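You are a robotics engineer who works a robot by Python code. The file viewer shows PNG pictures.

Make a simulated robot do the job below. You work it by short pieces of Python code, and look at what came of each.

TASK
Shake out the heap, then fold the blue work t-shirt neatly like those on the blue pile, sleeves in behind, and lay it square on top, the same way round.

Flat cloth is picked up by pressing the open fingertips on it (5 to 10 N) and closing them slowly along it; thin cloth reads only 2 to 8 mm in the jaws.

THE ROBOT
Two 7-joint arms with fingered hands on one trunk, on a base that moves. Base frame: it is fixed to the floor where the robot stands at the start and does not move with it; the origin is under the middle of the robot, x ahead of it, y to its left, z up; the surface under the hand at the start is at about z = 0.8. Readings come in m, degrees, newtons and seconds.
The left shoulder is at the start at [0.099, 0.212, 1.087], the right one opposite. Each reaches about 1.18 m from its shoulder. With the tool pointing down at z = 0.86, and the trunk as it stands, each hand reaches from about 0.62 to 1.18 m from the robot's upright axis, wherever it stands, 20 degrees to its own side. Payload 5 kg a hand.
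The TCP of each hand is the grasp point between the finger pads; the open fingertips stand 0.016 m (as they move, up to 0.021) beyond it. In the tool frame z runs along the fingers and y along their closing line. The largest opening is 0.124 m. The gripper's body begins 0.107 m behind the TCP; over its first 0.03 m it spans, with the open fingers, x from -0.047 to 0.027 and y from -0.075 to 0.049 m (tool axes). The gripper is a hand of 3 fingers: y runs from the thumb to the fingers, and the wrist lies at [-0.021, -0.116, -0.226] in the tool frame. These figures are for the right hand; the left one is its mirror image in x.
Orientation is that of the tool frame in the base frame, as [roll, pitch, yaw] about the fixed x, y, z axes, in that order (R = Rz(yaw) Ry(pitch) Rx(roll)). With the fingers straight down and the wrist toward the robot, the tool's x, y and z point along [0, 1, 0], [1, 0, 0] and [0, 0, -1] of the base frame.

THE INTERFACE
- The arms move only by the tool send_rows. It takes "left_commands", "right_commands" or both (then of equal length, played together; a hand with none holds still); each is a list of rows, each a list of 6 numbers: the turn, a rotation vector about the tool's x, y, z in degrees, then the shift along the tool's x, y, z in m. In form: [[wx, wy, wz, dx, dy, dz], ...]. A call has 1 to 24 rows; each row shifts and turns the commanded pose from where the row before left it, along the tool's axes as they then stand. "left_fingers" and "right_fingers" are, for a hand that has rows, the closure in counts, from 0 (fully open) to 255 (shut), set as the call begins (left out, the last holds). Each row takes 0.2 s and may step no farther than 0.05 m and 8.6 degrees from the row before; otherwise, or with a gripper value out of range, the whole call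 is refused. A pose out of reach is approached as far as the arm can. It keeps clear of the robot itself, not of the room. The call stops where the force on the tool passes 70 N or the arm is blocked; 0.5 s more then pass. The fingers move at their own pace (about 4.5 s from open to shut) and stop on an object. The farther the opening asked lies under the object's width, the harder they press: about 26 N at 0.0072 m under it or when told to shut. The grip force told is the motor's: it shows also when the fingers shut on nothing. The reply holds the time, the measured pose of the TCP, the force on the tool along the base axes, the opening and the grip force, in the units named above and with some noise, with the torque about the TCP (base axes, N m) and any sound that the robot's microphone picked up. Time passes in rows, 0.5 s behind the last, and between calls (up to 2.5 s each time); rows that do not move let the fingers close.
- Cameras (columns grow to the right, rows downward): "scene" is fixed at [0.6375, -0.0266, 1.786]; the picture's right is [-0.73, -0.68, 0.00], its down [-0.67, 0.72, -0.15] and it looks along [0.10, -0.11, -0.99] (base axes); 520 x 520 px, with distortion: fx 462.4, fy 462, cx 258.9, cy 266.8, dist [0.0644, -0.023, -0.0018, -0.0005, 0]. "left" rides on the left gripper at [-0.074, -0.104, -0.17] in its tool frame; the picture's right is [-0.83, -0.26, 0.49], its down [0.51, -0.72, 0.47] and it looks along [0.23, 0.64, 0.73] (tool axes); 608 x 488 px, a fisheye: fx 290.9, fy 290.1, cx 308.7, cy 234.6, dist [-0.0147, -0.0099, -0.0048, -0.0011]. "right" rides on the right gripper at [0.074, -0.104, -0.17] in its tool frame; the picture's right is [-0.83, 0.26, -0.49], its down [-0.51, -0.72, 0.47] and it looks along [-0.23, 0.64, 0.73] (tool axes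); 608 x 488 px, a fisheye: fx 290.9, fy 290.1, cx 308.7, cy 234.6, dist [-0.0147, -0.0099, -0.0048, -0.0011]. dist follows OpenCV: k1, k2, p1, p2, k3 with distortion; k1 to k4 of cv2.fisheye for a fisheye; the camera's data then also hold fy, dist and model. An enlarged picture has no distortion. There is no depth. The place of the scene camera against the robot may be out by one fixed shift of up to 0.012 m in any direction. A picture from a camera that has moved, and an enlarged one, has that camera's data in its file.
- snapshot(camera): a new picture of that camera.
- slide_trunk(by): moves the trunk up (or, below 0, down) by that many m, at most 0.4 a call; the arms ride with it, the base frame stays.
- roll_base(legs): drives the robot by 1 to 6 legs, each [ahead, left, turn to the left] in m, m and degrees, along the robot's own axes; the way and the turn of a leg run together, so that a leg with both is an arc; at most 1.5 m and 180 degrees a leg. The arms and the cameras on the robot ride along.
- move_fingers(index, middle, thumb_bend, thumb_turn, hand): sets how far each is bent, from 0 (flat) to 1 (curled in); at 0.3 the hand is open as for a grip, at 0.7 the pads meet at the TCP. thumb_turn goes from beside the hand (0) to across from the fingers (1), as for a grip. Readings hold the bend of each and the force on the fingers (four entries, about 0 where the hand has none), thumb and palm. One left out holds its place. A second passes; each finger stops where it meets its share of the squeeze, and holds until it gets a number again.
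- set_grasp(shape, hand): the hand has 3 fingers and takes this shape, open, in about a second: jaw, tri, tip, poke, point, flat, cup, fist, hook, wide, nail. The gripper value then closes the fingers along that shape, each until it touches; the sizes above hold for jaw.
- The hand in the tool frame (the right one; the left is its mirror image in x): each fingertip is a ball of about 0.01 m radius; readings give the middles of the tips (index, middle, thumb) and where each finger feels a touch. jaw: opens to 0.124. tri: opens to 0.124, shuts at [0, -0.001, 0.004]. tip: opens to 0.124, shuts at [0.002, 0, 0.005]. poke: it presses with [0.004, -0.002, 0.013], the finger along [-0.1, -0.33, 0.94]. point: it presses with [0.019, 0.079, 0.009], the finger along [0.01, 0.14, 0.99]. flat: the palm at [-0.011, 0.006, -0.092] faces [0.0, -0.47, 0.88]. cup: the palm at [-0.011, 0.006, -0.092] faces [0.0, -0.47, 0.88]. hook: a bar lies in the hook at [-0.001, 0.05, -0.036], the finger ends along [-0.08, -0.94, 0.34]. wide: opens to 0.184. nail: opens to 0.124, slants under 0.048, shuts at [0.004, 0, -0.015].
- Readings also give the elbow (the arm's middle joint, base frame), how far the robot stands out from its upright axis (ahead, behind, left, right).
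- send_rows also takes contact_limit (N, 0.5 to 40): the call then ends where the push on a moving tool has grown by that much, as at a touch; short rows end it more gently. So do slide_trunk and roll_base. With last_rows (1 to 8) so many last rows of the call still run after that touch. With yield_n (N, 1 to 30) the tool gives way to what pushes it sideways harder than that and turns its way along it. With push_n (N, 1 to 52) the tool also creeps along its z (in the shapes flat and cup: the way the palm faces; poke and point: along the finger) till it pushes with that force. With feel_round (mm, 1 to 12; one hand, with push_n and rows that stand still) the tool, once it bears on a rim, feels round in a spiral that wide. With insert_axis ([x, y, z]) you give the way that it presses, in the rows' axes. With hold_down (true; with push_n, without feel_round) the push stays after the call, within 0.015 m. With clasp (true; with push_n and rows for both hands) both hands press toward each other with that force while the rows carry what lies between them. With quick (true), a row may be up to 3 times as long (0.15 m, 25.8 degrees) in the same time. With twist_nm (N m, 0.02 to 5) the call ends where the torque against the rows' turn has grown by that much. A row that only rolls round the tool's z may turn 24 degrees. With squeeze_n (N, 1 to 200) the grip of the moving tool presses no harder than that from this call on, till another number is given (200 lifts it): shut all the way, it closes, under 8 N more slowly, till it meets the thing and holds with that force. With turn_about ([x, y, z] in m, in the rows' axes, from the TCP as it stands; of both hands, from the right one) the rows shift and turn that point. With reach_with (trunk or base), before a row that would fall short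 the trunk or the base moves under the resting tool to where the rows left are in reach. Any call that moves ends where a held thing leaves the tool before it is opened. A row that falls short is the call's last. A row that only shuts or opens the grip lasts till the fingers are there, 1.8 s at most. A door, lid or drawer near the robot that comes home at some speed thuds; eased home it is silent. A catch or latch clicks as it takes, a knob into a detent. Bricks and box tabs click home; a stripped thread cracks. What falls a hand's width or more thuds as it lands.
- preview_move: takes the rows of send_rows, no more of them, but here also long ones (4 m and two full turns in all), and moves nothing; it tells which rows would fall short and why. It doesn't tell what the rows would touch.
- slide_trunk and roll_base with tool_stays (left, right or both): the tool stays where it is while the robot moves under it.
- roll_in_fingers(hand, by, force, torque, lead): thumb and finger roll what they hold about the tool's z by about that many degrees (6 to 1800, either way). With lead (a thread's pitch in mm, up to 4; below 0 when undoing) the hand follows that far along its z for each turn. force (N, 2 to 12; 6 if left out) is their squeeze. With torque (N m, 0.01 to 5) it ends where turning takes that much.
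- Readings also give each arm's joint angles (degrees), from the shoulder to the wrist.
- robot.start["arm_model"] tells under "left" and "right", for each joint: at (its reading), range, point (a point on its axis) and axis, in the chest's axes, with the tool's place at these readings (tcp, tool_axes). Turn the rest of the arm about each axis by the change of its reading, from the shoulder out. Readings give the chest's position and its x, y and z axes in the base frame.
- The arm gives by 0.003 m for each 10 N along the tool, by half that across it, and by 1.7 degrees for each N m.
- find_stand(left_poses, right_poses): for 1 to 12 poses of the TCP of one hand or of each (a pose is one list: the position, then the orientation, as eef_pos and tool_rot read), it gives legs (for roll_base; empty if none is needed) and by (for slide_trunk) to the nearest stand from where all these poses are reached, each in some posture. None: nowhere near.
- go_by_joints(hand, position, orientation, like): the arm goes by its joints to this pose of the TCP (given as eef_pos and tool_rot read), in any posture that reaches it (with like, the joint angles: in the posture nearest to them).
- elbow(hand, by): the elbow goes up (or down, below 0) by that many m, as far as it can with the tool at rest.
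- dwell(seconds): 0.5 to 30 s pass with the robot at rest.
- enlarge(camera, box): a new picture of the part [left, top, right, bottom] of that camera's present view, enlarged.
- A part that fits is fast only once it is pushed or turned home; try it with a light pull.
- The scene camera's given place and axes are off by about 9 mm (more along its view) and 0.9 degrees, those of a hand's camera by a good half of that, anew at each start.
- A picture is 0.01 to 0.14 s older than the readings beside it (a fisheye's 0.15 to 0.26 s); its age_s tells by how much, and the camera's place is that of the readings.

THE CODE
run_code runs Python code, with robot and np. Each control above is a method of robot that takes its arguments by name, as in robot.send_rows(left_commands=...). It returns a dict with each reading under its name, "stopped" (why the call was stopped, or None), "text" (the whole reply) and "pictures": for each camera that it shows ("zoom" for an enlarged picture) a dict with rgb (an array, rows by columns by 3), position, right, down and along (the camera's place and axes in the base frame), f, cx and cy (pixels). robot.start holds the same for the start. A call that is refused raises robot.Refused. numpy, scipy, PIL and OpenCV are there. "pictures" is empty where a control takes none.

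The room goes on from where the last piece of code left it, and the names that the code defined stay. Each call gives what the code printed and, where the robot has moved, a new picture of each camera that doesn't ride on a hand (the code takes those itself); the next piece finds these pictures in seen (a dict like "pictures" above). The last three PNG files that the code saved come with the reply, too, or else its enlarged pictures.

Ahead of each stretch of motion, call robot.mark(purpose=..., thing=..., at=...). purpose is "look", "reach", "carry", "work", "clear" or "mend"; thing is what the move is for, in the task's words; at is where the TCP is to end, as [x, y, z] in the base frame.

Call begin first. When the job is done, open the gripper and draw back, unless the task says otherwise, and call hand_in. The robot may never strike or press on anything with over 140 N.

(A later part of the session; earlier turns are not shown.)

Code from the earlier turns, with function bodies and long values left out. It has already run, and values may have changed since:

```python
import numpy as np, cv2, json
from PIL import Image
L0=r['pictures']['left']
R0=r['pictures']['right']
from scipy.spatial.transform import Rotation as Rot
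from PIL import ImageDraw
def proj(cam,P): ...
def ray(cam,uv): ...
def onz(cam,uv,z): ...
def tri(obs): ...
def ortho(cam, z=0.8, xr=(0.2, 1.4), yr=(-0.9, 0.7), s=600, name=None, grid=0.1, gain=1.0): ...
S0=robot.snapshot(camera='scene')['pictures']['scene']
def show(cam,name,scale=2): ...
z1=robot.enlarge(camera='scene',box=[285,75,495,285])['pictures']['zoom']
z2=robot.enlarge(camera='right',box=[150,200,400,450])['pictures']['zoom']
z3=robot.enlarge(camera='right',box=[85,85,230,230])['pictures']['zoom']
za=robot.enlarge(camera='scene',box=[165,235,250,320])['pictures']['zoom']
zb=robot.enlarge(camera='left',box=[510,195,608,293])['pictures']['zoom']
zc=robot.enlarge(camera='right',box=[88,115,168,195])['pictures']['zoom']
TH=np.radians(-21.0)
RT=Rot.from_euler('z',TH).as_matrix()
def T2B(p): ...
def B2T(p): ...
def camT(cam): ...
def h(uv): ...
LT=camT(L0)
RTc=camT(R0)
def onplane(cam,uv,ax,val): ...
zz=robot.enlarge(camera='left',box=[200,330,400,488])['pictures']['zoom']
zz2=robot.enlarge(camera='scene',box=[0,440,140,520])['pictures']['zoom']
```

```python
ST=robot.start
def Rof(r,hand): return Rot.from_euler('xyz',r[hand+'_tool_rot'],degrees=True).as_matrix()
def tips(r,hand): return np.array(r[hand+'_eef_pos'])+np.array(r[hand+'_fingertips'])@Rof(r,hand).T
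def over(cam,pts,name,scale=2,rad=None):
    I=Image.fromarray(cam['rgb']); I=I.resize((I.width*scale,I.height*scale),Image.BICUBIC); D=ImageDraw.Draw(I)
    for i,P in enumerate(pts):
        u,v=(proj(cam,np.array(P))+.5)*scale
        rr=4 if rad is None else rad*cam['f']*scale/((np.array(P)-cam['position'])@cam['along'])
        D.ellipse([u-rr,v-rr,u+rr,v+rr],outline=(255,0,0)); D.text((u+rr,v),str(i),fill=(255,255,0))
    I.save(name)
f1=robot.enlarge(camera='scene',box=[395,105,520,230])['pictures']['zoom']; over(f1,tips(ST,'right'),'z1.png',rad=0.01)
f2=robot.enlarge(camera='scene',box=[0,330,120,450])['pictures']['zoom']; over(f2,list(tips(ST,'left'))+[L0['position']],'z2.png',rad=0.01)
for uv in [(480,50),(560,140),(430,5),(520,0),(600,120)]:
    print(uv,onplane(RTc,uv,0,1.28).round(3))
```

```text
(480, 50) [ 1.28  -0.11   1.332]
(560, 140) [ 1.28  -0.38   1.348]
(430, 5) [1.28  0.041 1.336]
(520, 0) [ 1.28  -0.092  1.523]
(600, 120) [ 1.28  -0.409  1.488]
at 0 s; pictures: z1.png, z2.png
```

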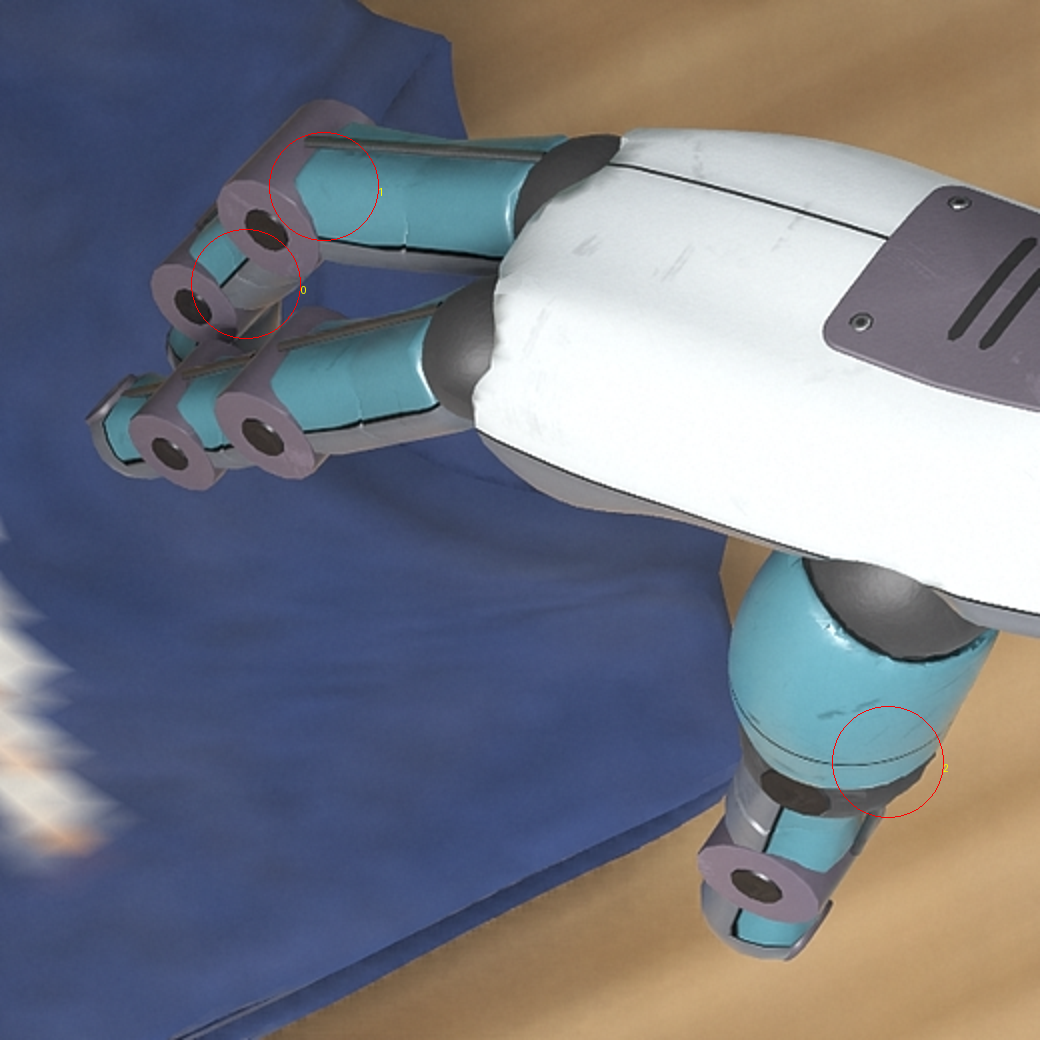

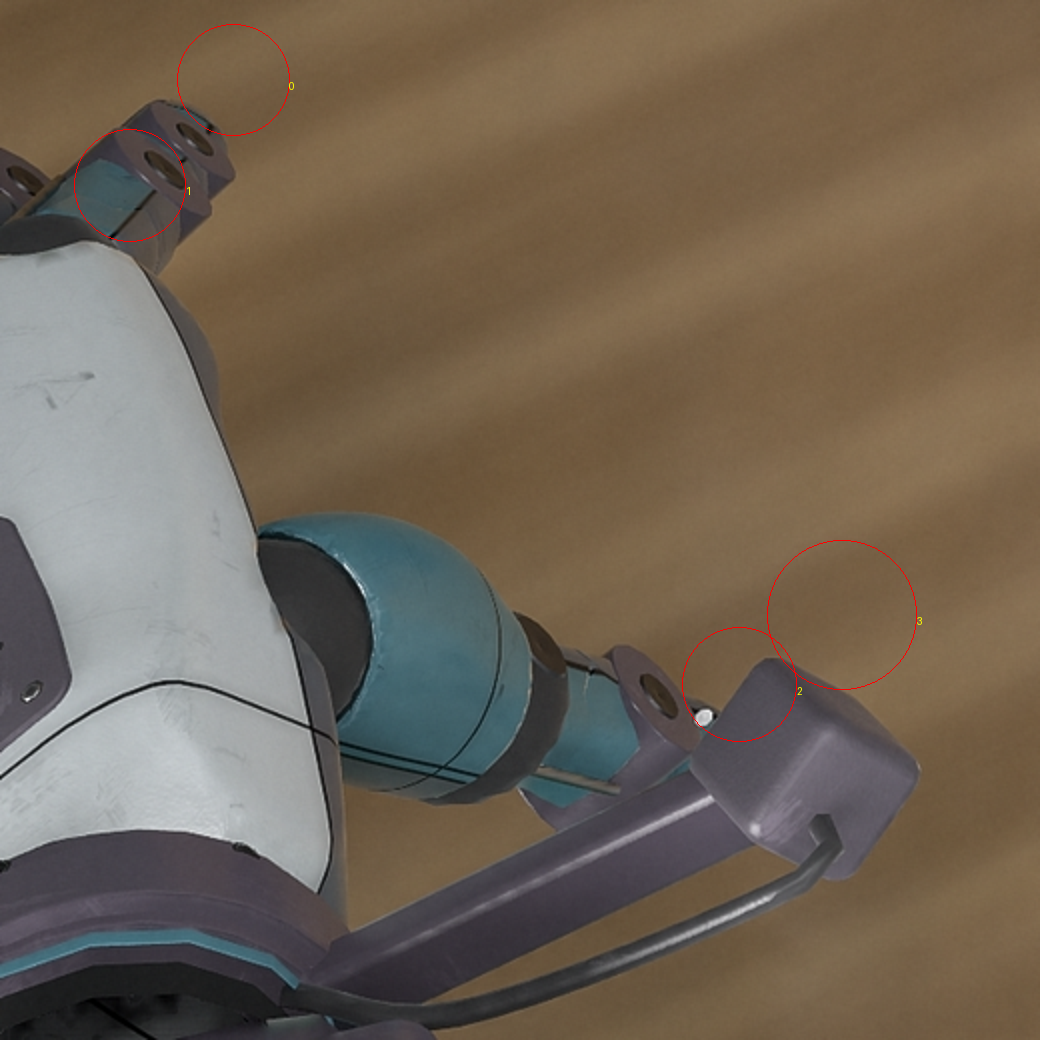

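```python
from scipy.optimize import least_squares
def corr(cam,x):
    c=dict(cam); R=Rot.from_rotvec(x[3:6]).as_matrix()
    c['position']=np.asarray(cam['position'])+x[:3]
    for k in ('right','down','along'): c[k]=R@np.asarray(cam[k])
    return c
tr=tips(ST,'right'); tl=tips(ST,'left')
known=[(f1,h((140,420)),tr[0],.002),(f1,h((220,338)),tr[1],.003),(f1,h((762,903)),tr[2],.002),(f2,h((172,155)),tl[0],.003),(f2,h((660,750)),tl[2],.005),(f2,h((770,745)),L0['position'],.007)]
feat=[[('s',za,h((632,845))),('l',zb,h((551,821))),('r',zc,h((358,810)))],
[('s',za,h((222,694))),('l',zb,h((185,637)))],
[('s',za,h((563,843))),('l',zb,h((517,790)))],
[('s',za,h((562,410))),('l',zb,h((712,410))),('r',zc,h((726,508)))],
[('s',za,h((665,448))),('l',zb,h((787,474))),('r',zc,h((718,628)))],
[('s',za,h((706,360))),('l',zb,h((886,400))),('r',zc,h((808,620)))],
[('s',z1,h((345,915))),('r',z2,h((268,366)))],
[('s',z1,h((347,940))),('r',z2,h((246,398)))],
[('s',z1,h((582,652))),('r',z2,h((612,517)))],
[('s',z1,h((457,432))),('r',z2,h((755,350)))],
[('s',z1,h((430,388))),('r',z2,h((781,323)))],
[('s',z1,h((494,727))),('r',z2,h((515,455)))],
[('l',L0,(278,146)),('r',R0,(176,32))]]
def resid(x):
    X={'s':x[:6],'l':x[6:12],'r':x[12:18]}; out=[]
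    out+=list(X['s'][:3]/.012)+list(X['s'][3:]/np.radians(.7))
    for k in 'lr': out+=list(X[k][:3]/.004)+list(X[k][3:]/np.radians(.45))
    for cam,uv,P,s in known:
        c=corr(cam,X['s']); out+=list(np.cross(P-c['position'],ray(c,uv))/(s+.002))
    for f in feat:
        obs=[(corr(c,X[k]),uv) for k,c,uv in f]; P,_=tri(obs)
        for c,uv in obs: out+=list(np.cross(P-c['position'],ray(c,uv))/.002)
    out.append((P[2]-0.8)/.005)
    # table corner/edge consistency
    a=onz(corr(S0,X['s']),(58,512),0.8); b=onz(corr(S0,X['s']),(520,279),0.8); n=np.cross(b-a,[0,0,1]); n/=np.linalg.norm(n)
    out.append((onz(corr(L0,X['l']),(245,453),0.8)-a)@n/.004)
    return np.array(out)
sol=least_squares(resid,np.zeros(18)); CX=sol.x
print(CX.reshape(3,6)[:,:3].round(4),np.degrees(CX.reshape(3,6)[:,3:]).round(2),sol.cost)
XS=CX[:6]
for f in feat:
    P,r_=tri([(corr(c,{'s':CX[:6],'l':CX[6:12],'r':CX[12:]}[k]),uv) for k,c,uv in f]); print(P.round(3),B2T(P).round(3),r_)
for uv in [(58,512),(520,279),(0,150),(347,0)]: print(B2T(onz(corr(S0,XS),uv,0.8)).round(3))
def SC(c): return camT(corr(c,XS))
ortho(SC(S0),z=0.8,xr=(0.35,1.35),yr=(-0.55,0.85),s=700,name='o0.png')
```

```text
[[-0.0013 -0.0117  0.0133]
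 [-0.001   0.0027 -0.002 ]
 [-0.0014  0.0037 -0.0004]] [[-1.06 -0.22  0.4 ]
 [ 0.29  0.05 -0.1 ]
 [ 0.31  0.25  0.17]] 5.357505820605725
[ 0.754 -0.046  0.807] [0.721 0.227 0.807] [0.0006 0.0003 0.0003]
[ 0.821 -0.016  0.827] [0.772 0.279 0.827] [0.0003 0.0003]
[ 0.761 -0.038  0.827] [0.724 0.237 0.827] [0. 0.]
[ 0.802 -0.089  0.89 ] [0.781 0.205 0.89 ] [0.0005 0.0004 0.0003]
[ 0.789 -0.096  0.874] [0.771 0.193 0.874] [0.0005 0.0006 0.0002]
[ 0.792 -0.111  0.885] [0.779 0.18  0.885] [0.0005 0.0001 0.0006]
[ 0.606 -0.308  0.85 ] [ 0.676 -0.07   0.85 ] [0.0001 0.0001]
[ 0.597 -0.306  0.829] [ 0.667 -0.072  0.829] [0.0003 0.0003]
[ 0.608 -0.46   0.856] [ 0.733 -0.212  0.856] [0. 0.]
[ 0.711 -0.498  0.856] [ 0.842 -0.21   0.856] [0.0003 0.0003]
[ 0.733 -0.507  0.854] [ 0.866 -0.21   0.854] [0.0004 0.0004]
[ 0.614 -0.411  0.855] [ 0.721 -0.163  0.855] [0.0005 0.0005]
[1.438 0.285 0.801] [1.241 0.781 0.801] [0.0001 0.0001]
[0.485 0.677 0.8  ]
[ 0.488 -0.386  0.8  ]
[1.242 0.516 0.8  ]
[ 1.245 -0.357  0.8  ]
at 0 s; pictures: o0.png
```

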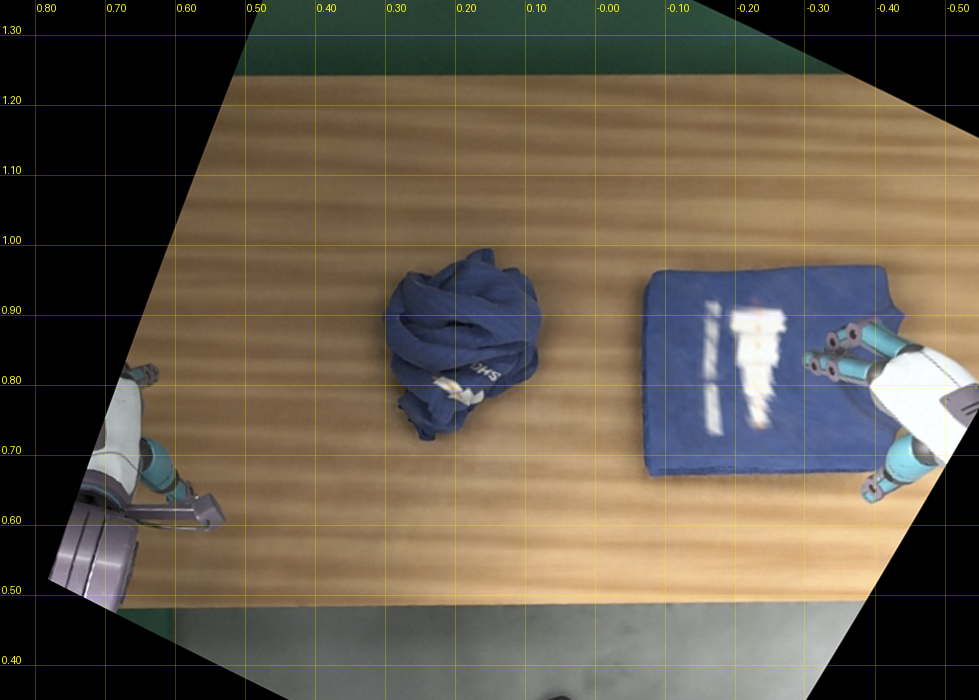

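```python
AM=robot.start['arm_model']
def fk(hand,q):
    m=AM[hand]; R=np.eye(3); t=np.zeros(3); pts=[]; axs=[]
    for i in range(7):
        p=np.array(m['point'][i]); a=np.array(m['axis'][i]); a=a/np.linalg.norm(a)
        pts.append(R@p+t); axs.append(R@a)
        Ri=Rot.from_rotvec(a*np.radians(q[i]-m['at'][i])).as_matrix()
        t=R@(p-Ri@p)+t; R=R@Ri
    return R@np.array(m['tcp'])+t, R@np.array(m['tool_axes']).T, np.array(pts), np.array(axs)
def chest(r): return np.array(r['chest position']),np.array(r['chest axes']).T
cp,cR=chest(ST)
for hd in ('left','right'):
    p,R,pts,_=fk(hd,ST[hd+'_joint angles']); print((cp+cR@p).round(3),(cp+pts@cR.T).round(3).tolist())
def ik(hand,p,R,q0,iters=60):
    m=AM[hand]; rg=np.array(m['range']); q=np.array(q0,float); mid=rg.mean(1); half=(rg[:,1]-rg[:,0])/2
    for it in range(iters):
        pp,RR,pts,axs=fk(hand,q)
        e=np.r_[p-pp,0.3*Rot.from_matrix(R@RR.T).as_rotvec()]
        J=np.r_[np.cross(axs,pp-pts).T,0.3*axs.T]
        Jp=J.T@np.linalg.inv(J@J.T+1e-4*np.eye(6))
        s=(q-mid)/half
        dq=Jp@e+(np.eye(7)-Jp@J)@(-0.15*s**5)
        dq=np.degrees(dq); dq*=min(1,15/np.abs(dq).max())
        q=np.clip(q+dq,rg[:,0]+2,rg[:,1]-2)
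    pp,RR,pts,axs=fk(hand,q)
    err=np.linalg.norm(np.r_[p-pp,0.3*Rot.from_matrix(R@RR.T).as_rotvec()])
    return q,err,pts,np.min(np.minimum(q-rg[:,0],rg[:,1]-q))
RDOWN=np.array([[0,1,0],[1,0,0],[0,0,-1.]]).T
def ori(yaw=0,tilt=0,roll=0):
    # yaw about vertical (wrist behind along -heading); tilt>0 swings the fingers forward/up; roll about heading axis
    return Rot.from_euler('ZYX',[yaw,-tilt,roll],degrees=True).as_matrix()@RDOWN
for yaw,tilt in [(0,0),(0,20),(45,0),(45,20),(90,0),(90,20),(-45,0)]:
    print('right hand yaw',yaw,'tilt',tilt,' cols y=',[0.4,0.2,0,-0.2,-0.4,-0.6])
    for x in (0.45,0.55,0.7,0.85,1.0,1.1):
        row=[]
        for y in (0.4,0.2,0,-0.2,-0.4,-0.6):
            q,e,pts,mg=ik('right',cR.T@(np.array([x,y,0.815])-cp),cR.T@ori(yaw,tilt),ST['right_joint angles'],35)
            el=cp+cR@pts[3]
            row.append('%3d(%5.2f,%4.2f)'%(mg,el[1],el[2]) if e<0.005 else '      --       ')
        print(x,' '.join(row))
```

```text
[0.829 0.228 1.055] [[0.099, 0.128, 1.087], [0.099, 0.212, 1.087], [0.201, 0.311, 1.068], [0.46, 0.524, 1.043], [0.561, 0.451, 1.118], [0.714, 0.25, 1.281], [0.747, 0.25, 1.237]]
[ 0.587 -0.426  1.112] [[0.099, -0.128, 1.087], [0.099, -0.212, 1.087], [0.095, -0.352, 1.116], [0.116, -0.677, 1.202], [0.24, -0.623, 1.256], [0.47, -0.447, 1.337], [0.503, -0.447, 1.294]]
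right hand yaw 0 tilt 0  cols y= [0.4, 0.2, 0, -0.2, -0.4, -0.6]
0.45       --              --              --              --              --         16(-0.60,0.86)
0.55       --              --              --              --          5(-0.67,0.94)  25(-0.64,0.88)
0.7       --              --              --         18(-0.57,1.22)  25(-0.65,1.22)  42(-0.67,0.97)
0.85       --              --              --         10(-0.52,1.20)  21(-0.59,1.22)  30(-0.63,1.18)
1.0       --              --              --              --          9(-0.51,1.16)  12(-0.53,1.11)
1.1       --              --              --              --              --              --       
right hand yaw 0 tilt 20  cols y= [0.4, 0.2, 0, -0.2, -0.4, -0.6]
0.45       --              --              --              --              --         13(-0.49,0.74)
0.55       --              --              --              --              --         20(-0.54,0.76)
0.7       --              --              --          9(-0.59,1.19)  16(-0.68,0.98)  34(-0.61,0.82)
0.85       --              --              --         14(-0.55,1.18)  29(-0.63,1.18)  36(-0.65,1.17)
1.0       --              --              --          4(-0.48,1.15)  14(-0.55,1.17)  22(-0.59,1.12)
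1.1       --              --              --              --          3(-0.48,1.13)   3(-0.47,1.04)
right hand yaw 45 tilt 0  cols y= [0.4, 0.2, 0, -0.2, -0.4, -0.6]
0.45       --              --              --              --          6(-0.63,0.88)  30(-0.63,0.90)
0.55       --              --          6(-0.51,1.21)   5(-0.64,1.23)  17(-0.66,0.92)  34(-0.66,0.92)
0.7       --              --          5(-0.48,1.19)  22(-0.59,1.22)  37(-0.66,1.17)  39(-0.66,0.96)
0.85       --              --              --         14(-0.54,1.17)  25(-0.61,1.15)  21(-0.62,1.11)
1.0       --              --              --              --          6(-0.49,1.09)       --       
1.1       --              --              --              --              --              --       
right hand yaw 45 tilt 20  cols y= [0.4, 0.2, 0, -0.2, -0.4, -0.6]
0.45       --              --              --              --          9(-0.54,0.78)  31(-0.58,0.82)
0.55       --              --              --          2(-0.63,0.86)  18(-0.59,0.79)  34(-0.61,0.83)
0.7       --              --         11(-0.53,1.17)  22(-0.63,1.19)  35(-0.63,0.87)  38(-0.63,0.86)
0.85       --              --          3(-0.47,1.17)  22(-0.59,1.14)  17(-0.64,1.09)  10(-0.64,1.07)
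1.0       --              --              --          8(-0.51,1.07)   5(-0.54,1.05)       --       
1.1       --              --              --              --              --              --       
right hand yaw 90 tilt 0  cols y= [0.4, 0.2, 0, -0.2, -0.4, -0.6]
0.45       --              --          4(-0.52,1.21)   4(-0.66,0.94)  18(-0.67,0.95)  17(-0.68,0.98)
0.55       --              --         10(-0.52,1.19)  18(-0.64,1.18)  30(-0.67,0.98)  23(-0.69,1.03)
0.7       --              --          5(-0.48,1.15)  22(-0.59,1.15)  27(-0.64,1.15)  23(-0.65,1.13)
0.85       --              --              --          8(-0.51,1.11)  16(-0.55,1.11)   6(-0.49,1.06)
1.0       --              --              --              --              --              --       
1.1       --              --              --              --              --              --       
right hand yaw 90 tilt 20  cols y= [0.4, 0.2, 0, -0.2, -0.4, -0.6]
0.45       --              --          4(-0.58,1.16)   9(-0.62,0.83)  26(-0.64,0.88)  13(-0.67,0.96)
0.55       --              --         18(-0.58,1.12)  22(-0.61,0.85)  27(-0.65,0.89)  13(-0.67,0.96)
0.7       --              --         12(-0.53,1.08)  14(-0.62,1.10)  24(-0.61,0.90)   7(-0.62,0.96)
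0.85       --              --              --          8(-0.53,1.06)   6(-0.55,1.05)       --       
1.0       --              --              --              --              --              --       
1.1       --              --              --              --              --              --       
right hand yaw -45 tilt 0  cols y= [0.4, 0.2, 0, -0.2, -0.4, -0.6]
0.45       --              --              --              --              --          7(-0.63,0.90)
0.55       --              --              --          2(-0.53,1.24)   3(-0.66,1.22)  17(-0.67,0.94)
0.7       --              --              --          8(-0.51,1.22)  23(-0.61,1.24)  35(-0.66,1.20)
0.85       --              --              --          2(-0.46,1.19)  15(-0.55,1.21)  23(-0.60,1.21)
1.0       --              --              --              --          3(-0.47,1.16)   7(-0.50,1.15)
1.1       --              --              --              --              --              --
at 0 s; pictures: none, as the robot has not moved
```

```python
def rows_between(p0,R0_,p1,R1_,n):
    out=[]; dR=Rot.from_matrix(R0_.T@R1_).as_rotvec()/n; R=R0_.copy()
    for i in range(n):
        out.append(list(np.degrees(dR))+list(R.T@(p1-p0)/n)); R=R@Rot.from_rotvec(dR).as_matrix()
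    return [[float(x) for x in r] for r in out]
p0=np.array(ST['right_eef_pos']); Rr=Rof(ST,'right')
for tgt,yaw,tilt in [((0.85,0,0.87),0,0),((0.85,0.2,0.87),45,0),((0.7,0.1,0.87),45,20),((0.75,-0.03,0.87),0,0)]:
    r=robot.preview_move(right_commands=rows_between(p0,Rr,np.array(tgt),ori(yaw,tilt),12))
    print(tgt,yaw,tilt,r['text'],'\n')
def pose6(p,R): return [float(x) for x in p]+[float(x) for x in Rot.from_matrix(R).as_euler('xyz',degrees=True)]
r=robot.find_stand(right_poses=[pose6((0.85,0.0,0.82),ori(0,0))]); print(r)
for tgt in [(0.85,0,0.815),(0.7,0,0.815),(0.85,0.2,0.815)]:
  for q0 in (ST['right_joint angles'],[100,20,40,90,-50,-90,-40],[60,40,40,90,50,-60,40]):
    q,e,pts,mg=ik('right',cR.T@(np.array(tgt)-cp),cR.T@ori(0,0),q0,100); print(tgt,q.round(0),round(e,3))
```

```text
(0.85, 0, 0.87) 0 0 right hand would fall short: row 12 (row 12: joint 2 at its end (1 is at the shoulder); short by 0.036 m and 0.0 degrees; another posture of the arm reaches the last pose; with reach_with the robot looks for a place from which the rows are in reach)
right fingertips at the last pose, as now bent (base frame): [[0.921, 0.009, 0.866], [0.922, -0.016, 0.865], [0.778, 0.0, 0.868]] 

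(0.85, 0.2, 0.87) 45 0 right hand would fall short: row 9, 10, 11, 12 (row 9: joint 2 at its end (1 is at the shoulder); short by 0.003 m and 0.0 degrees; another posture of the arm reaches the last pose; with reach_with the robot looks for a place from which the rows are in reach)
right fingertips at the last pose, as now bent (base frame): [[0.894, 0.256, 0.866], [0.913, 0.24, 0.865], [0.799, 0.149, 0.868]] 

(0.7, 0.1, 0.87) 45 20 every row is in reach
right fingertips at the last pose, as now bent (base frame): [[0.742, 0.154, 0.89], [0.76, 0.138, 0.89], [0.653, 0.052, 0.843]] 

(0.75, -0.03, 0.87) 0 0 every row is in reach
right fingertips at the last pose, as now bent (base frame): [[0.821, -0.022, 0.866], [0.822, -0.047, 0.865], [0.678, -0.031, 0.868]] 

{'stopped': None, 'text': 'legs: []\nby: 0.0', 'legs': [], 'by': 0.0, 'pictures': {}}
(0.85, 0, 0.815) [-45. 145.  72.  98.  58. -65.  81.] 0.096
(0.85, 0, 0.815) [ 92.  19. -48.  97.  26. -96.  48.] 0.0
(0.85, 0, 0.815) [110.  28. -74.  97.  43. -84.  65.] 0.0
(0.7, 0, 0.815) [-41. 145.  69. 120.  54. -73.  97.] 0.03
(0.7, 0, 0.815) [  75.   13.  -37.  120.   12. -113.   42.] 0.001
(0.7, 0, 0.815) [117.  35. -86. 120.  46. -89.  84.] 0.0
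(0.85, 0.2, 0.815) [-50. 145.  79.  94.  56. -77.  91.] 0.352
(0.85, 0.2, 0.815) [109.   5. -72.  81.  35. -89.  67.] 0.0
(0.85, 0.2, 0.815) [115.   6. -80.  81.  42. -85.  72.] 0.0
at 0 s; pictures: scene
```

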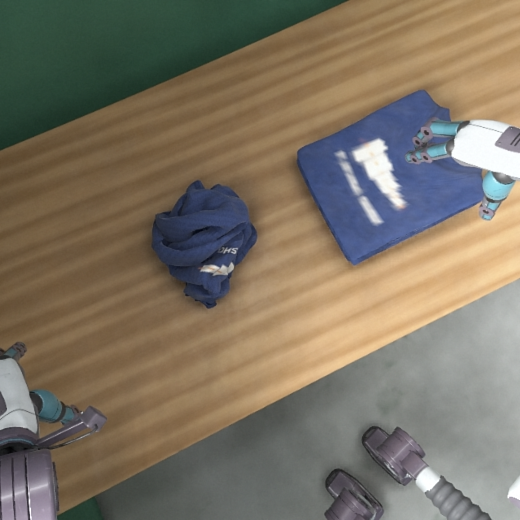

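```python
QG=[110,40,-50,100,55,-90,42]
for yaw,tilt in [(0,0),(0,25),(45,0),(45,25),(90,0),(90,25),(-45,0)]:
    print('right hand yaw',yaw,'tilt',tilt,' cols y=',[0.4,0.2,0,-0.2,-0.4,-0.6])
    for x in (0.45,0.55,0.7,0.85,1.0,1.1):
        row=[]
        for y in (0.4,0.2,0,-0.2,-0.4,-0.6):
            q,e,pts,mg=ik('right',cR.T@(np.array([x,y,0.815])-cp),cR.T@ori(yaw,tilt),QG,35)
            el=cp+cR@pts[3]
            row.append('%3d(%5.2f,%4.2f)'%(mg,el[1],el[2]) if e<0.005 else '      --       ')
        print(x,' '.join(row))
```

```text
right hand yaw 0 tilt 0  cols y= [0.4, 0.2, 0, -0.2, -0.4, -0.6]
0.45   2(-0.01,1.11)  14(-0.18,1.15)       --              --              --         16(-0.63,1.26)
0.55   7(-0.05,1.07)  16(-0.24,1.10)   4(-0.46,1.04)       --          5(-0.69,1.13)  25(-0.67,1.21)
0.7   9(-0.06,1.03)  21(-0.26,1.02)  23(-0.45,0.99)  18(-0.60,0.97)  25(-0.67,1.01)  42(-0.69,1.07)
0.85   3(-0.02,1.02)  28(-0.23,0.99)  30(-0.40,0.97)  36(-0.53,0.96)  46(-0.61,0.97)  52(-0.64,0.98)
1.0       --         16(-0.13,1.01)  38(-0.31,0.97)  43(-0.43,0.96)  48(-0.51,0.96)  39(-0.52,0.99)
1.1       --              --         23(-0.19,1.02)  39(-0.33,1.00)  25(-0.38,1.02)       --       
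right hand yaw 0 tilt 25  cols y= [0.4, 0.2, 0, -0.2, -0.4, -0.6]
0.45       --              --              --              --              --         13(-0.62,1.17)
0.55       --              --              --              --              --         19(-0.66,1.16)
0.7   8(-0.06,0.91)  11(-0.25,0.86)  14(-0.44,0.85)   8(-0.61,0.91)  15(-0.69,1.05)  33(-0.69,1.13)
0.85   7(-0.05,0.95)  28(-0.24,0.89)  34(-0.42,0.87)  30(-0.56,0.89)  36(-0.64,0.94)  52(-0.67,1.00)
1.0       --         23(-0.19,0.93)  43(-0.35,0.89)  55(-0.48,0.89)  61(-0.56,0.91)  61(-0.59,0.94)
1.1       --         13(-0.10,0.98)  35(-0.28,0.93)  50(-0.41,0.91)  57(-0.48,0.93)  28(-0.48,0.97)
right hand yaw 45 tilt 0  cols y= [0.4, 0.2, 0, -0.2, -0.4, -0.6]
0.45  14(-0.10,1.00)   9(-0.30,0.99)       --              --          6(-0.67,1.20)  30(-0.66,1.15)
0.55  17(-0.13,0.98)  20(-0.33,0.96)   6(-0.52,0.93)   5(-0.66,0.98)  17(-0.69,1.13)  38(-0.69,1.14)
0.7  17(-0.13,0.98)  39(-0.32,0.94)  27(-0.49,0.93)  26(-0.61,0.95)  37(-0.67,1.00)  48(-0.68,1.02)
0.85  10(-0.07,1.00)  33(-0.27,0.95)  46(-0.42,0.94)  47(-0.54,0.94)  45(-0.59,0.96)  37(-0.60,0.98)
1.0       --         18(-0.14,1.01)  38(-0.31,0.97)  46(-0.42,0.96)  40(-0.46,0.99)       --       
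1.1       --              --              --              --              --              --       
right hand yaw 45 tilt 25  cols y= [0.4, 0.2, 0, -0.2, -0.4, -0.6]
0.45  18(-0.14,0.83)       --              --              --         10(-0.65,1.07)  20(-0.65,1.04)
0.55  22(-0.17,0.85)  10(-0.37,0.81)       --          2(-0.69,1.06)  18(-0.68,1.10)  12(-0.68,1.07)
0.7  24(-0.19,0.87)  28(-0.37,0.84)  19(-0.53,0.86)  21(-0.65,0.95)  35(-0.68,1.02)  14(-0.69,1.05)
0.85  20(-0.16,0.91)  41(-0.33,0.87)  42(-0.48,0.87)  44(-0.58,0.90)  58(-0.61,0.90)  44(-0.60,0.91)
1.0   6(-0.05,0.99)  31(-0.25,0.92)  47(-0.39,0.90)  58(-0.47,0.89)  50(-0.50,0.91)       --       
1.1       --         14(-0.11,1.00)  34(-0.28,0.94)  35(-0.36,0.94)       --              --       
right hand yaw 90 tilt 0  cols y= [0.4, 0.2, 0, -0.2, -0.4, -0.6]
0.45  18(-0.14,0.95)  17(-0.34,0.92)   4(-0.54,0.92)   4(-0.67,1.00)  18(-0.69,1.15)  30(-0.68,1.15)
0.55  19(-0.15,0.95)  29(-0.34,0.92)  18(-0.52,0.92)  18(-0.64,0.96)  30(-0.69,1.05)  30(-0.69,1.09)
0.7  16(-0.12,0.97)  38(-0.31,0.93)  41(-0.47,0.93)  36(-0.58,0.95)  28(-0.63,0.97)  17(-0.65,1.00)
0.85       --         28(-0.23,0.97)  36(-0.38,0.95)  30(-0.49,0.96)  22(-0.54,0.98)   8(-0.48,1.06)
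1.0       --              --              --              --              --              --       
1.1       --              --              --              --              --              --       
right hand yaw 90 tilt 25  cols y= [0.4, 0.2, 0, -0.2, -0.4, -0.6]
0.45  28(-0.22,0.83)  12(-0.41,0.81)   4(-0.59,0.86)  10(-0.69,1.04)   9(-0.69,1.12)   8(-0.69,1.11)
0.55  28(-0.23,0.86)  25(-0.40,0.83)  18(-0.55,0.85)  23(-0.64,0.89)  20(-0.69,1.02)  16(-0.69,1.04)
0.7  24(-0.19,0.88)  43(-0.35,0.84)  41(-0.48,0.84)  39(-0.57,0.86)  24(-0.61,0.90)   5(-0.62,0.96)
0.85  12(-0.09,0.94)  32(-0.26,0.88)  41(-0.39,0.86)  30(-0.48,0.88)  15(-0.52,0.94)       --       
1.0       --              --              --              --              --              --       
1.1       --              --              --              --              --              --       
right hand yaw -45 tilt 0  cols y= [0.4, 0.2, 0, -0.2, -0.4, -0.6]
0.45       --          3(-0.09,1.22)   2(-0.29,1.21)       --              --          7(-0.65,1.24)
0.55       --         12(-0.13,1.20)  10(-0.34,1.18)   2(-0.57,1.09)   3(-0.68,1.04)  17(-0.68,1.18)
0.7       --         11(-0.16,1.14)  11(-0.36,1.13)   9(-0.55,1.06)  18(-0.65,1.01)  35(-0.68,1.04)
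0.85       --         10(-0.14,1.04)  11(-0.33,1.05)  14(-0.49,1.02)  22(-0.58,0.99)  34(-0.62,0.99)
1.0       --              --         19(-0.23,1.00)  22(-0.38,0.99)  30(-0.47,0.98)  42(-0.51,0.99)
1.1       --              --              --         27(-0.24,1.02)  23(-0.33,1.03)       --
at 0 s; pictures: none, as the robot has not moved
```

```python
from scipy.interpolate import CubicSpline, PchipInterpolator
from scipy.spatial.transform import Slerp
cur=dict(ST)
def upd(r):
    for k,v in r.items():
        if k not in('pictures','text'): cur[k]=v
    return r
def P(hand): return B2T(cur[hand+'_eef_pos'])
def O(hand): return RT.T@Rof(cur,hand)
def ypr(R):
    a=Rot.from_matrix(R@RDOWN.T).as_euler('ZYX',degrees=True); return np.array([a[0],-a[1],a[2]])
def baseT():
    x,y,hh=cur['robot x, y, heading']; p=B2T([x,y,0]); return np.array([p[0],p[1],hh+21.0])
def stat(hands=('left','right')):
    for hd in hands:
        print(hd,'P',P(hd).round(4),'ypr',ypr(O(hd)).round(1),'F',B2T(cur[hd+'_contact_force']).round(1),'gap',cur[hd+'_finger_gap'],'grip',cur[hd+'_gripper_force'],'ff',cur[hd+'_finger forces'],'q',cur[hd+'_joint angles'],'elb',B2T(cur[hd+'_elbow']).round(2))
    print('base',baseT().round(3),'t',cur['clock'],'stopped',cur['stopped'],'chest',cur['chest position'])
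def curve(start,wps,lin=False):
    ps=[start[0]]+[np.array(w[0],float) for w in wps]; Rs=[start[1]]
    for w in wps: Rs.append(Rs[-1] if w[1] is None else w[1])
    s=[0]
    for i in range(1,len(ps)):
        s.append(s[-1]+max(np.linalg.norm(ps[i]-ps[i-1]),np.degrees(Rot.from_matrix(Rs[i-1].T@Rs[i]).magnitude())*0.05/8.6,1e-4))
    s=np.array(s)/s[-1]; ps=np.array(ps)
    fp=(lambda t: np.array([np.interp(t,s,ps[:,k]) for k in range(3)])) if lin or len(ps)==2 else PchipInterpolator(s,ps)
    sl=Slerp(s,Rot.from_matrix(np.array(Rs)))
    return lambda t:(np.array(fp(t)),sl(min(max(t,0),1)).as_matrix())
def ease(n):
    w=np.ones(n)
    if n>=6: w[0]=.5; w[-1]=.35; w[-2]=.7
    elif n>=3: w[-1]=.6
    return np.minimum(np.cumsum(w)/w.sum(),1)
def torows(start,poses):
    p,R=start; out=[]
    for p1,R1 in poses:
        out.append([float(x) for x in list(np.degrees(Rot.from_matrix(R.T@R1).as_rotvec()))+list(R.T@(p1-p))]); p,R=p1,R1
    return out
def plan(left=None,right=None,step=0.045,ang=8.0,n=None,lin=False,hold=0):
    cs={}
    for hd,w in (('left',left),('right',right)):
        if w is not None: cs[hd]=w if callable(w) else curve((P(hd),O(hd)),w,lin)
    N=n or 1
    while True:
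        poses={hd:[c(t) for t in ease(N)] for hd,c in cs.items()}
        rows={hd:torows((P(hd),O(hd)),poses[hd]) for hd in cs}
        if all(np.linalg.norm(r[3:])<=step and np.linalg.norm(r[:3])<=ang for rr in rows.values() for r in rr): break
        N+=1
        assert N<200
    for hd in rows: rows[hd]+= [[0.]*6]*hold
    return rows,poses
def prev(left=None,right=None,**k):
    rows,poses=plan(left,right,**k); N=len(next(iter(rows.values())))
    if N>24: rows,poses=plan(left,right,n=24,step=1,ang=90,lin=k.get('lin',False))
    r=robot.preview_move(**{hd+'_commands':v for hd,v in rows.items()}); print(N,'rows;',r['text'])
def send(rows,lf=None,rf=None,**kw):
    N=len(next(iter(rows.values()))); k=int(np.ceil(N/24)); m=int(np.ceil(N/k))
    for i in range(0,N,m):
        a={hd+'_commands':v[i:i+m] for hd,v in rows.items()}
        if i==0:
            if lf is not None: a['left_fingers']=int(lf)
            if rf is not None: a['right_fingers']=int(rf)
        r=upd(robot.send_rows(**a,**kw))
        extra=[l for l in r['text'].split('\n') if l and not l.startswith(('left_','right_','clock','trunk travel','robot x','stands out','chest '))]
        if extra: print(extra)
        if r['stopped']: print('STOPPED',r['stopped']); break
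    return r
def move(left=None,right=None,lf=None,rf=None,step=0.045,ang=8.0,n=None,lin=False,hold=0,**kw):
    rows,_=plan(left,right,step,ang,n,lin,hold); return send(rows,lf,rf,**kw)
def mark(purpose,thing,at): robot.mark(purpose=purpose,thing=thing,at=[float(x) for x in T2B(at)])
def legto(u,v,hd):
    b=baseT(); dth=np.radians(hd-b[2]); d=np.array([u-b[0],v-b[1]])
    a=np.radians(b[2])+dth/2; d=np.array([[np.cos(a),np.sin(a)],[-np.sin(a),np.cos(a)]])@d/np.sinc(dth/2/np.pi)
    return [float(d[0]),float(d[1]),float(hd-b[2])]
def snap(c):
    r=robot.snapshot(camera=c); p=r['pictures'][c]; return SC(p) if c=='scene' else camT(p)
def zoom(c,box):
    p=robot.enlarge(camera=c,box=[int(b) for b in box])['pictures']['zoom']; return SC(p) if c=='scene' else camT(p)
def zoomat(c,pt,half):
    cam=snap(c); uv=proj(cam,np.array(pt,float)); H,W=cam['rgb'].shape[:2]
    x=np.clip(uv[0],half,W-half); y=np.clip(uv[1],half,H-half)
    return zoom(c,[x-half,y-half,x+half,y+half])
# pile outline before anything moves
PZ=SC(z1); ortho(PZ,z=0.854,xr=(0.62,1.02),yr=(-0.47,-0.02),s=2000,grid=0.05,name='pile.png')
ortho(SC(za),z=0.825,xr=(0.68,0.86),yr=(0.15,0.33),s=4000,grid=0.02,name='o1.png')
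mark('reach','heap (collar of the blue work t-shirt)',(0.756,0.249,0.82))
leg=legto(0.0,0.17,0); print(leg)
r=upd(robot.roll_base(legs=[leg])); stat()
```

```text
[0.030890726277625166, 0.16620286803831177, -21.0]
left P [0.8295 0.3931 1.055 ] ypr [-0.1 -0.1  0.1] F [ 0.5 -0.8 -0.1] gap 0.1237 grip 0.1 ff [0.1, 0.0, 0.1, 0.1, 0.0, 0.0] q [115.6, 44.0, -50.5, 100.2, 58.7, -97.4, 42.5] elb [0.46 0.69 1.04]
right P [ 0.5859 -0.2613  1.1125] ypr [-0.2  0.3  0. ] F [-0.3  0.3 -0.3] gap 0.1237 grip 0.0 ff [0.1, 0.0, 0.0, 0.0, 0.0, 0.0] q [44.8, 102.1, 18.9, 122.6, 93.5, -75.7, 37.0] elb [ 0.11 -0.51  1.2 ]
base [-0.002  0.168 -0.1  ] t 2.3 stopped None chest [0.1373, 0.1257, 1.0981]
at 2 s; pictures: scene, pile.png, o1.png
```

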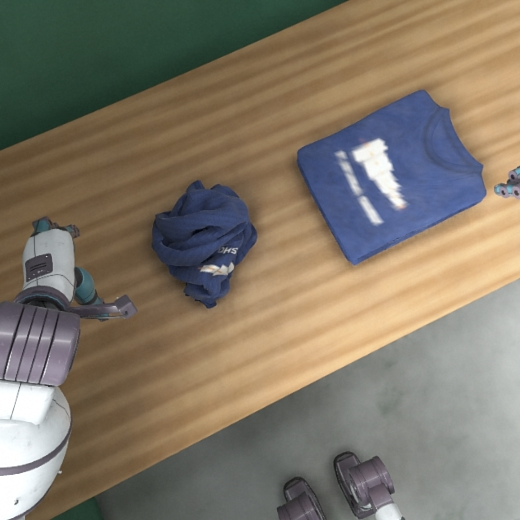

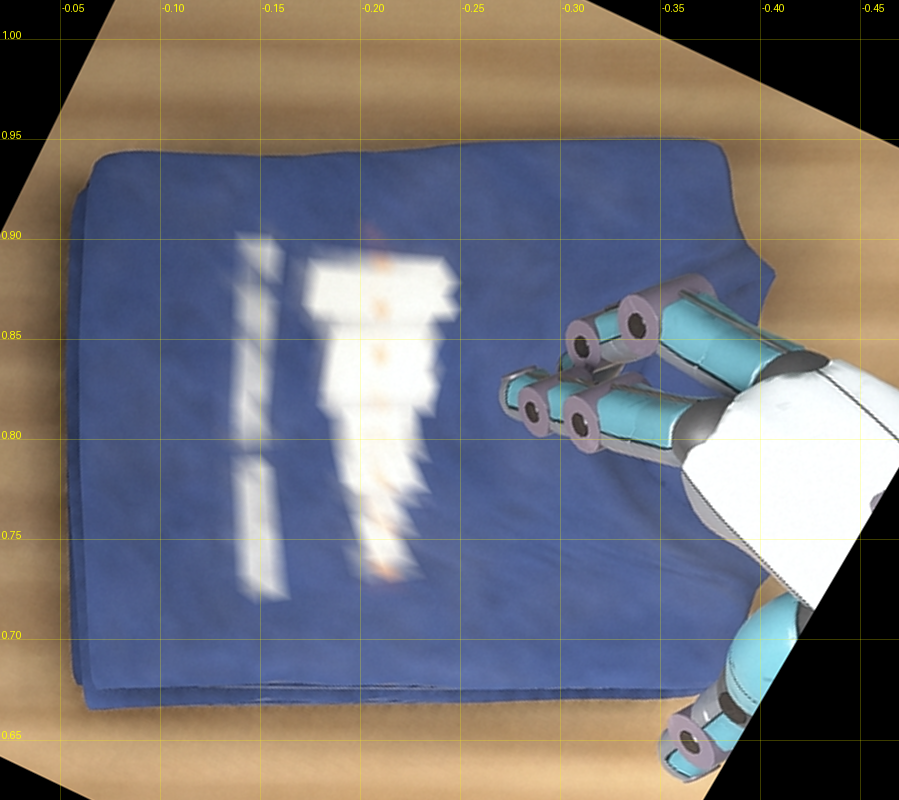

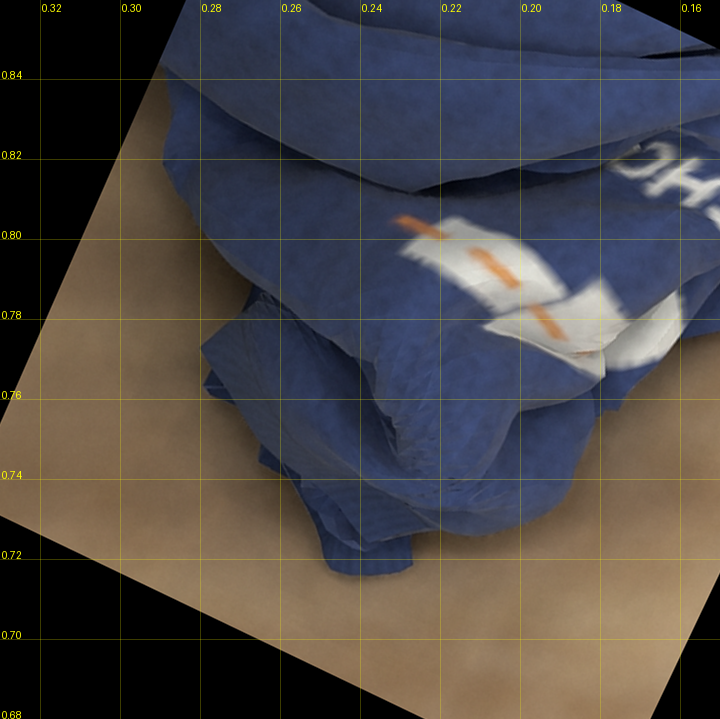

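```python
PILE=zoom('scene',[285,75,495,285]); ortho(PILE,z=0.854,xr=(0.62,1.02),yr=(-0.47,-0.02),s=2000,grid=0.05,name='pile.png')
Rg=ori(-49,0)
w=[((0.765,0.29,0.97),ori(-40,0)),((0.750,0.255,0.895),Rg)]
prev(left=w)
mark('reach','heap (collar of the blue work t-shirt)',(0.750,0.255,0.82))
move(left=w,lf=125,step=0.03,hold=2); stat(['left']); print(cur['left_fingertips'])
c=snap('left'); over(c,[(0.772,0.279,0.827),(0.724,0.237,0.827),(0.721,0.227,0.807),(0.75,0.255,0.81)],'L.png')
```

```text
9 rows; every row is in reach
left fingertips at the last pose, as now bent (base frame): [[0.807, -0.1, 0.891], [0.831, -0.092, 0.89], [0.767, 0.037, 0.893]]
["left joints allow a turn about the tool's z of: [180.0, -160.0]"]
left P [0.7497 0.2552 0.895 ] ypr [-49.    0.1   0.1] F [ 0.5 -0.2 -0.1] gap 0.063 grip 0.0 ff [0.0, 0.1, 0.0, 0.1, 0.1, 0.0] q [99.8, 42.3, -50.9, 109.5, 71.8, -78.4, 8.0] elb [0.45 0.68 0.94]
base [-0.002  0.168 -0.2  ] t 5.3 stopped None chest [0.1376, 0.1264, 1.0976]
[[-0.0079, 0.0411, 0.0057], [0.0164, 0.0406, 0.0051], [-0.0001, -0.0419, 0.0022]]
at 5 s; pictures: scene, pile.png, L.png
```

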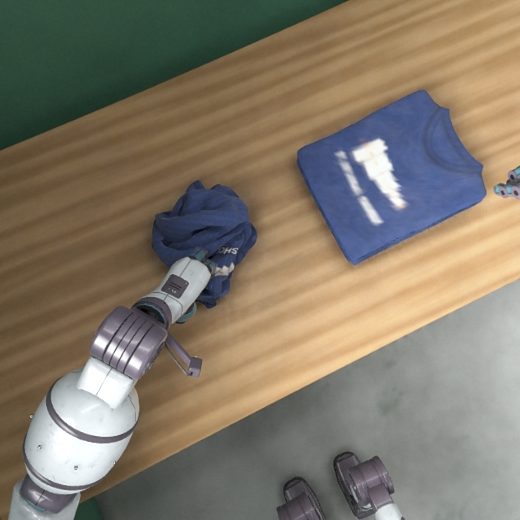

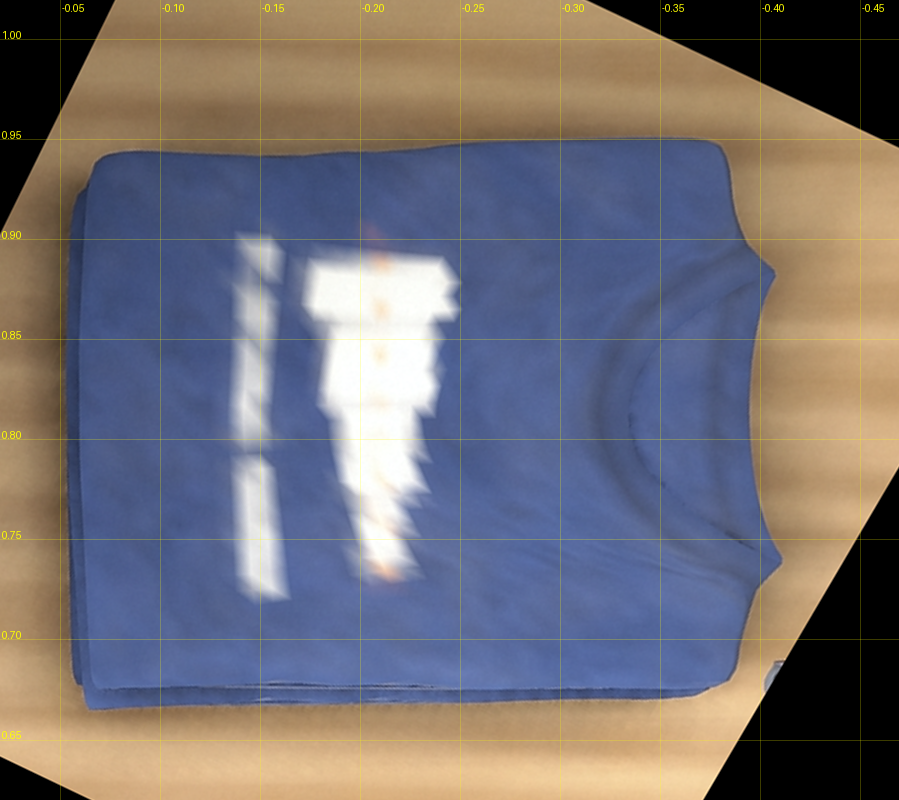

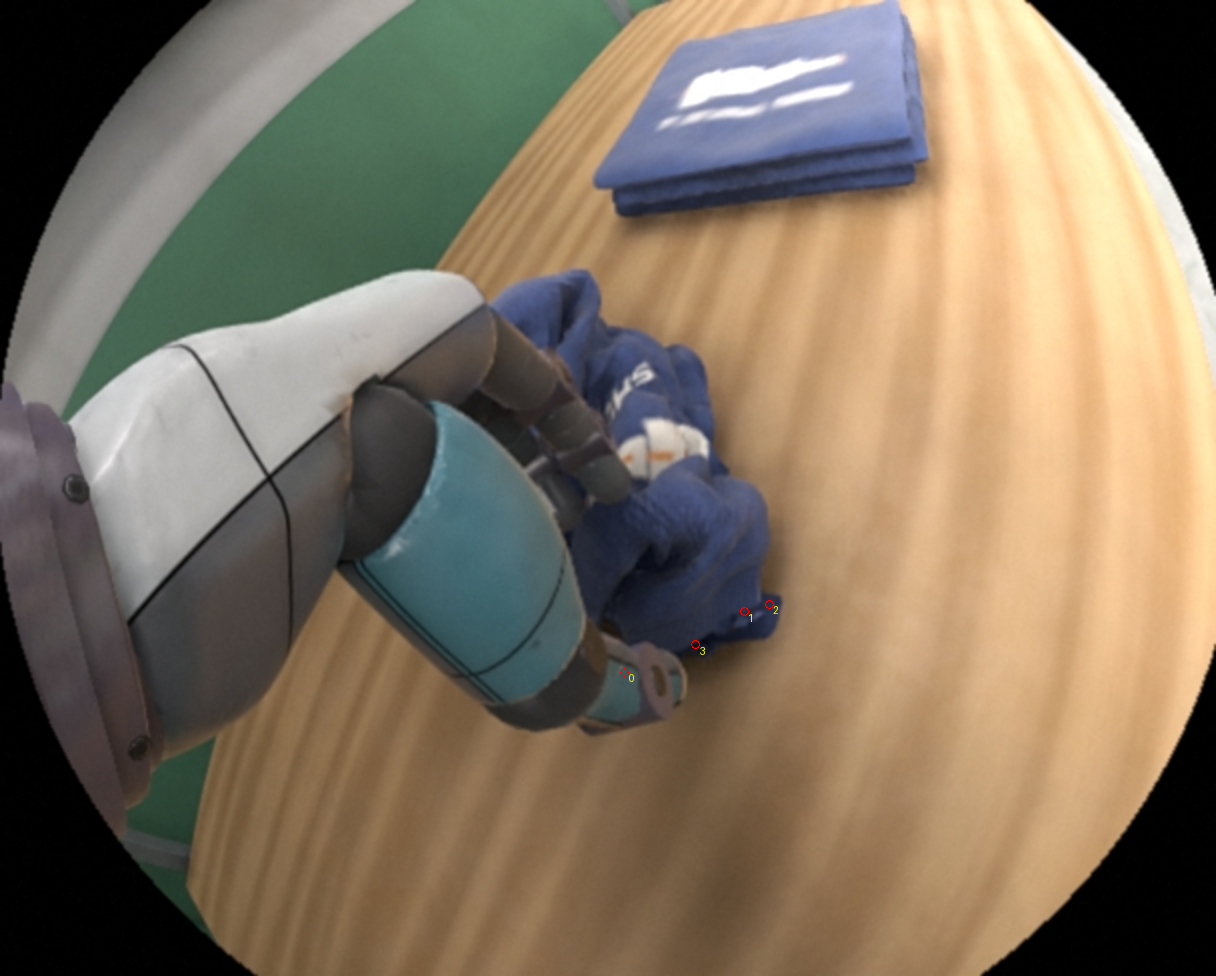

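```python
move(left=[((0.751,0.254,0.838),Rg)],lf=165,step=0.02); stat(['left'])
move(left=[((0.751,0.254,0.805),Rg)],step=0.005,contact_limit=5); stat(['left'])
c=snap('left'); show(c,'L.png')
```

```text
["left joints allow a turn about the tool's z of: [180.0, -150.0]"]
left P [0.7517 0.2538 0.8388] ypr [-49.    0.2   0.2] F [ 0.3 -0.7  2.5] gap 0.0455 grip 1.4 ff [0.1, 0.1, 0.0, 0.1, 0.0, 0.0] q [95.7, 42.9, -52.8, 109.3, 68.5, -73.9, 6.9] elb [0.43 0.68 0.92]
base [-0.002  0.168 -0.2  ] t 6.6 stopped None chest [0.1374, 0.1264, 1.0981]
["left joints allow a turn about the tool's z of: [180.0, -150.0]", "stopped in row 6 (left hand): the force on the tool changed by as much as was asked; the commanded pose now lies on the row's line, as far along as the tool got"]
STOPPED stopped in row 6 (left hand): the force on the tool changed by as much as was asked; the commanded pose now lies on the row's line, as far along as the tool got
left P [0.7509 0.2535 0.8288] ypr [-49.    0.5  -0.4] F [ 0.4 -0.   4.9] gap 0.0432 grip 0.0 ff [0.0, 0.1, 0.1, 0.0, 0.0, 0.0] q [94.5, 43.0, -52.7, 109.1, 68.3, -72.9, 6.7] elb [0.43 0.68 0.91]
base [-0.002  0.168 -0.1  ] t 8.4 stopped stopped in row 6 (left hand): the force on the tool changed by as much as was asked; the commanded pose now lies on the row's line, as far along as the tool got chest [0.1371, 0.1265, 1.0981]
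at 9 s; pictures: scene, L.png
```

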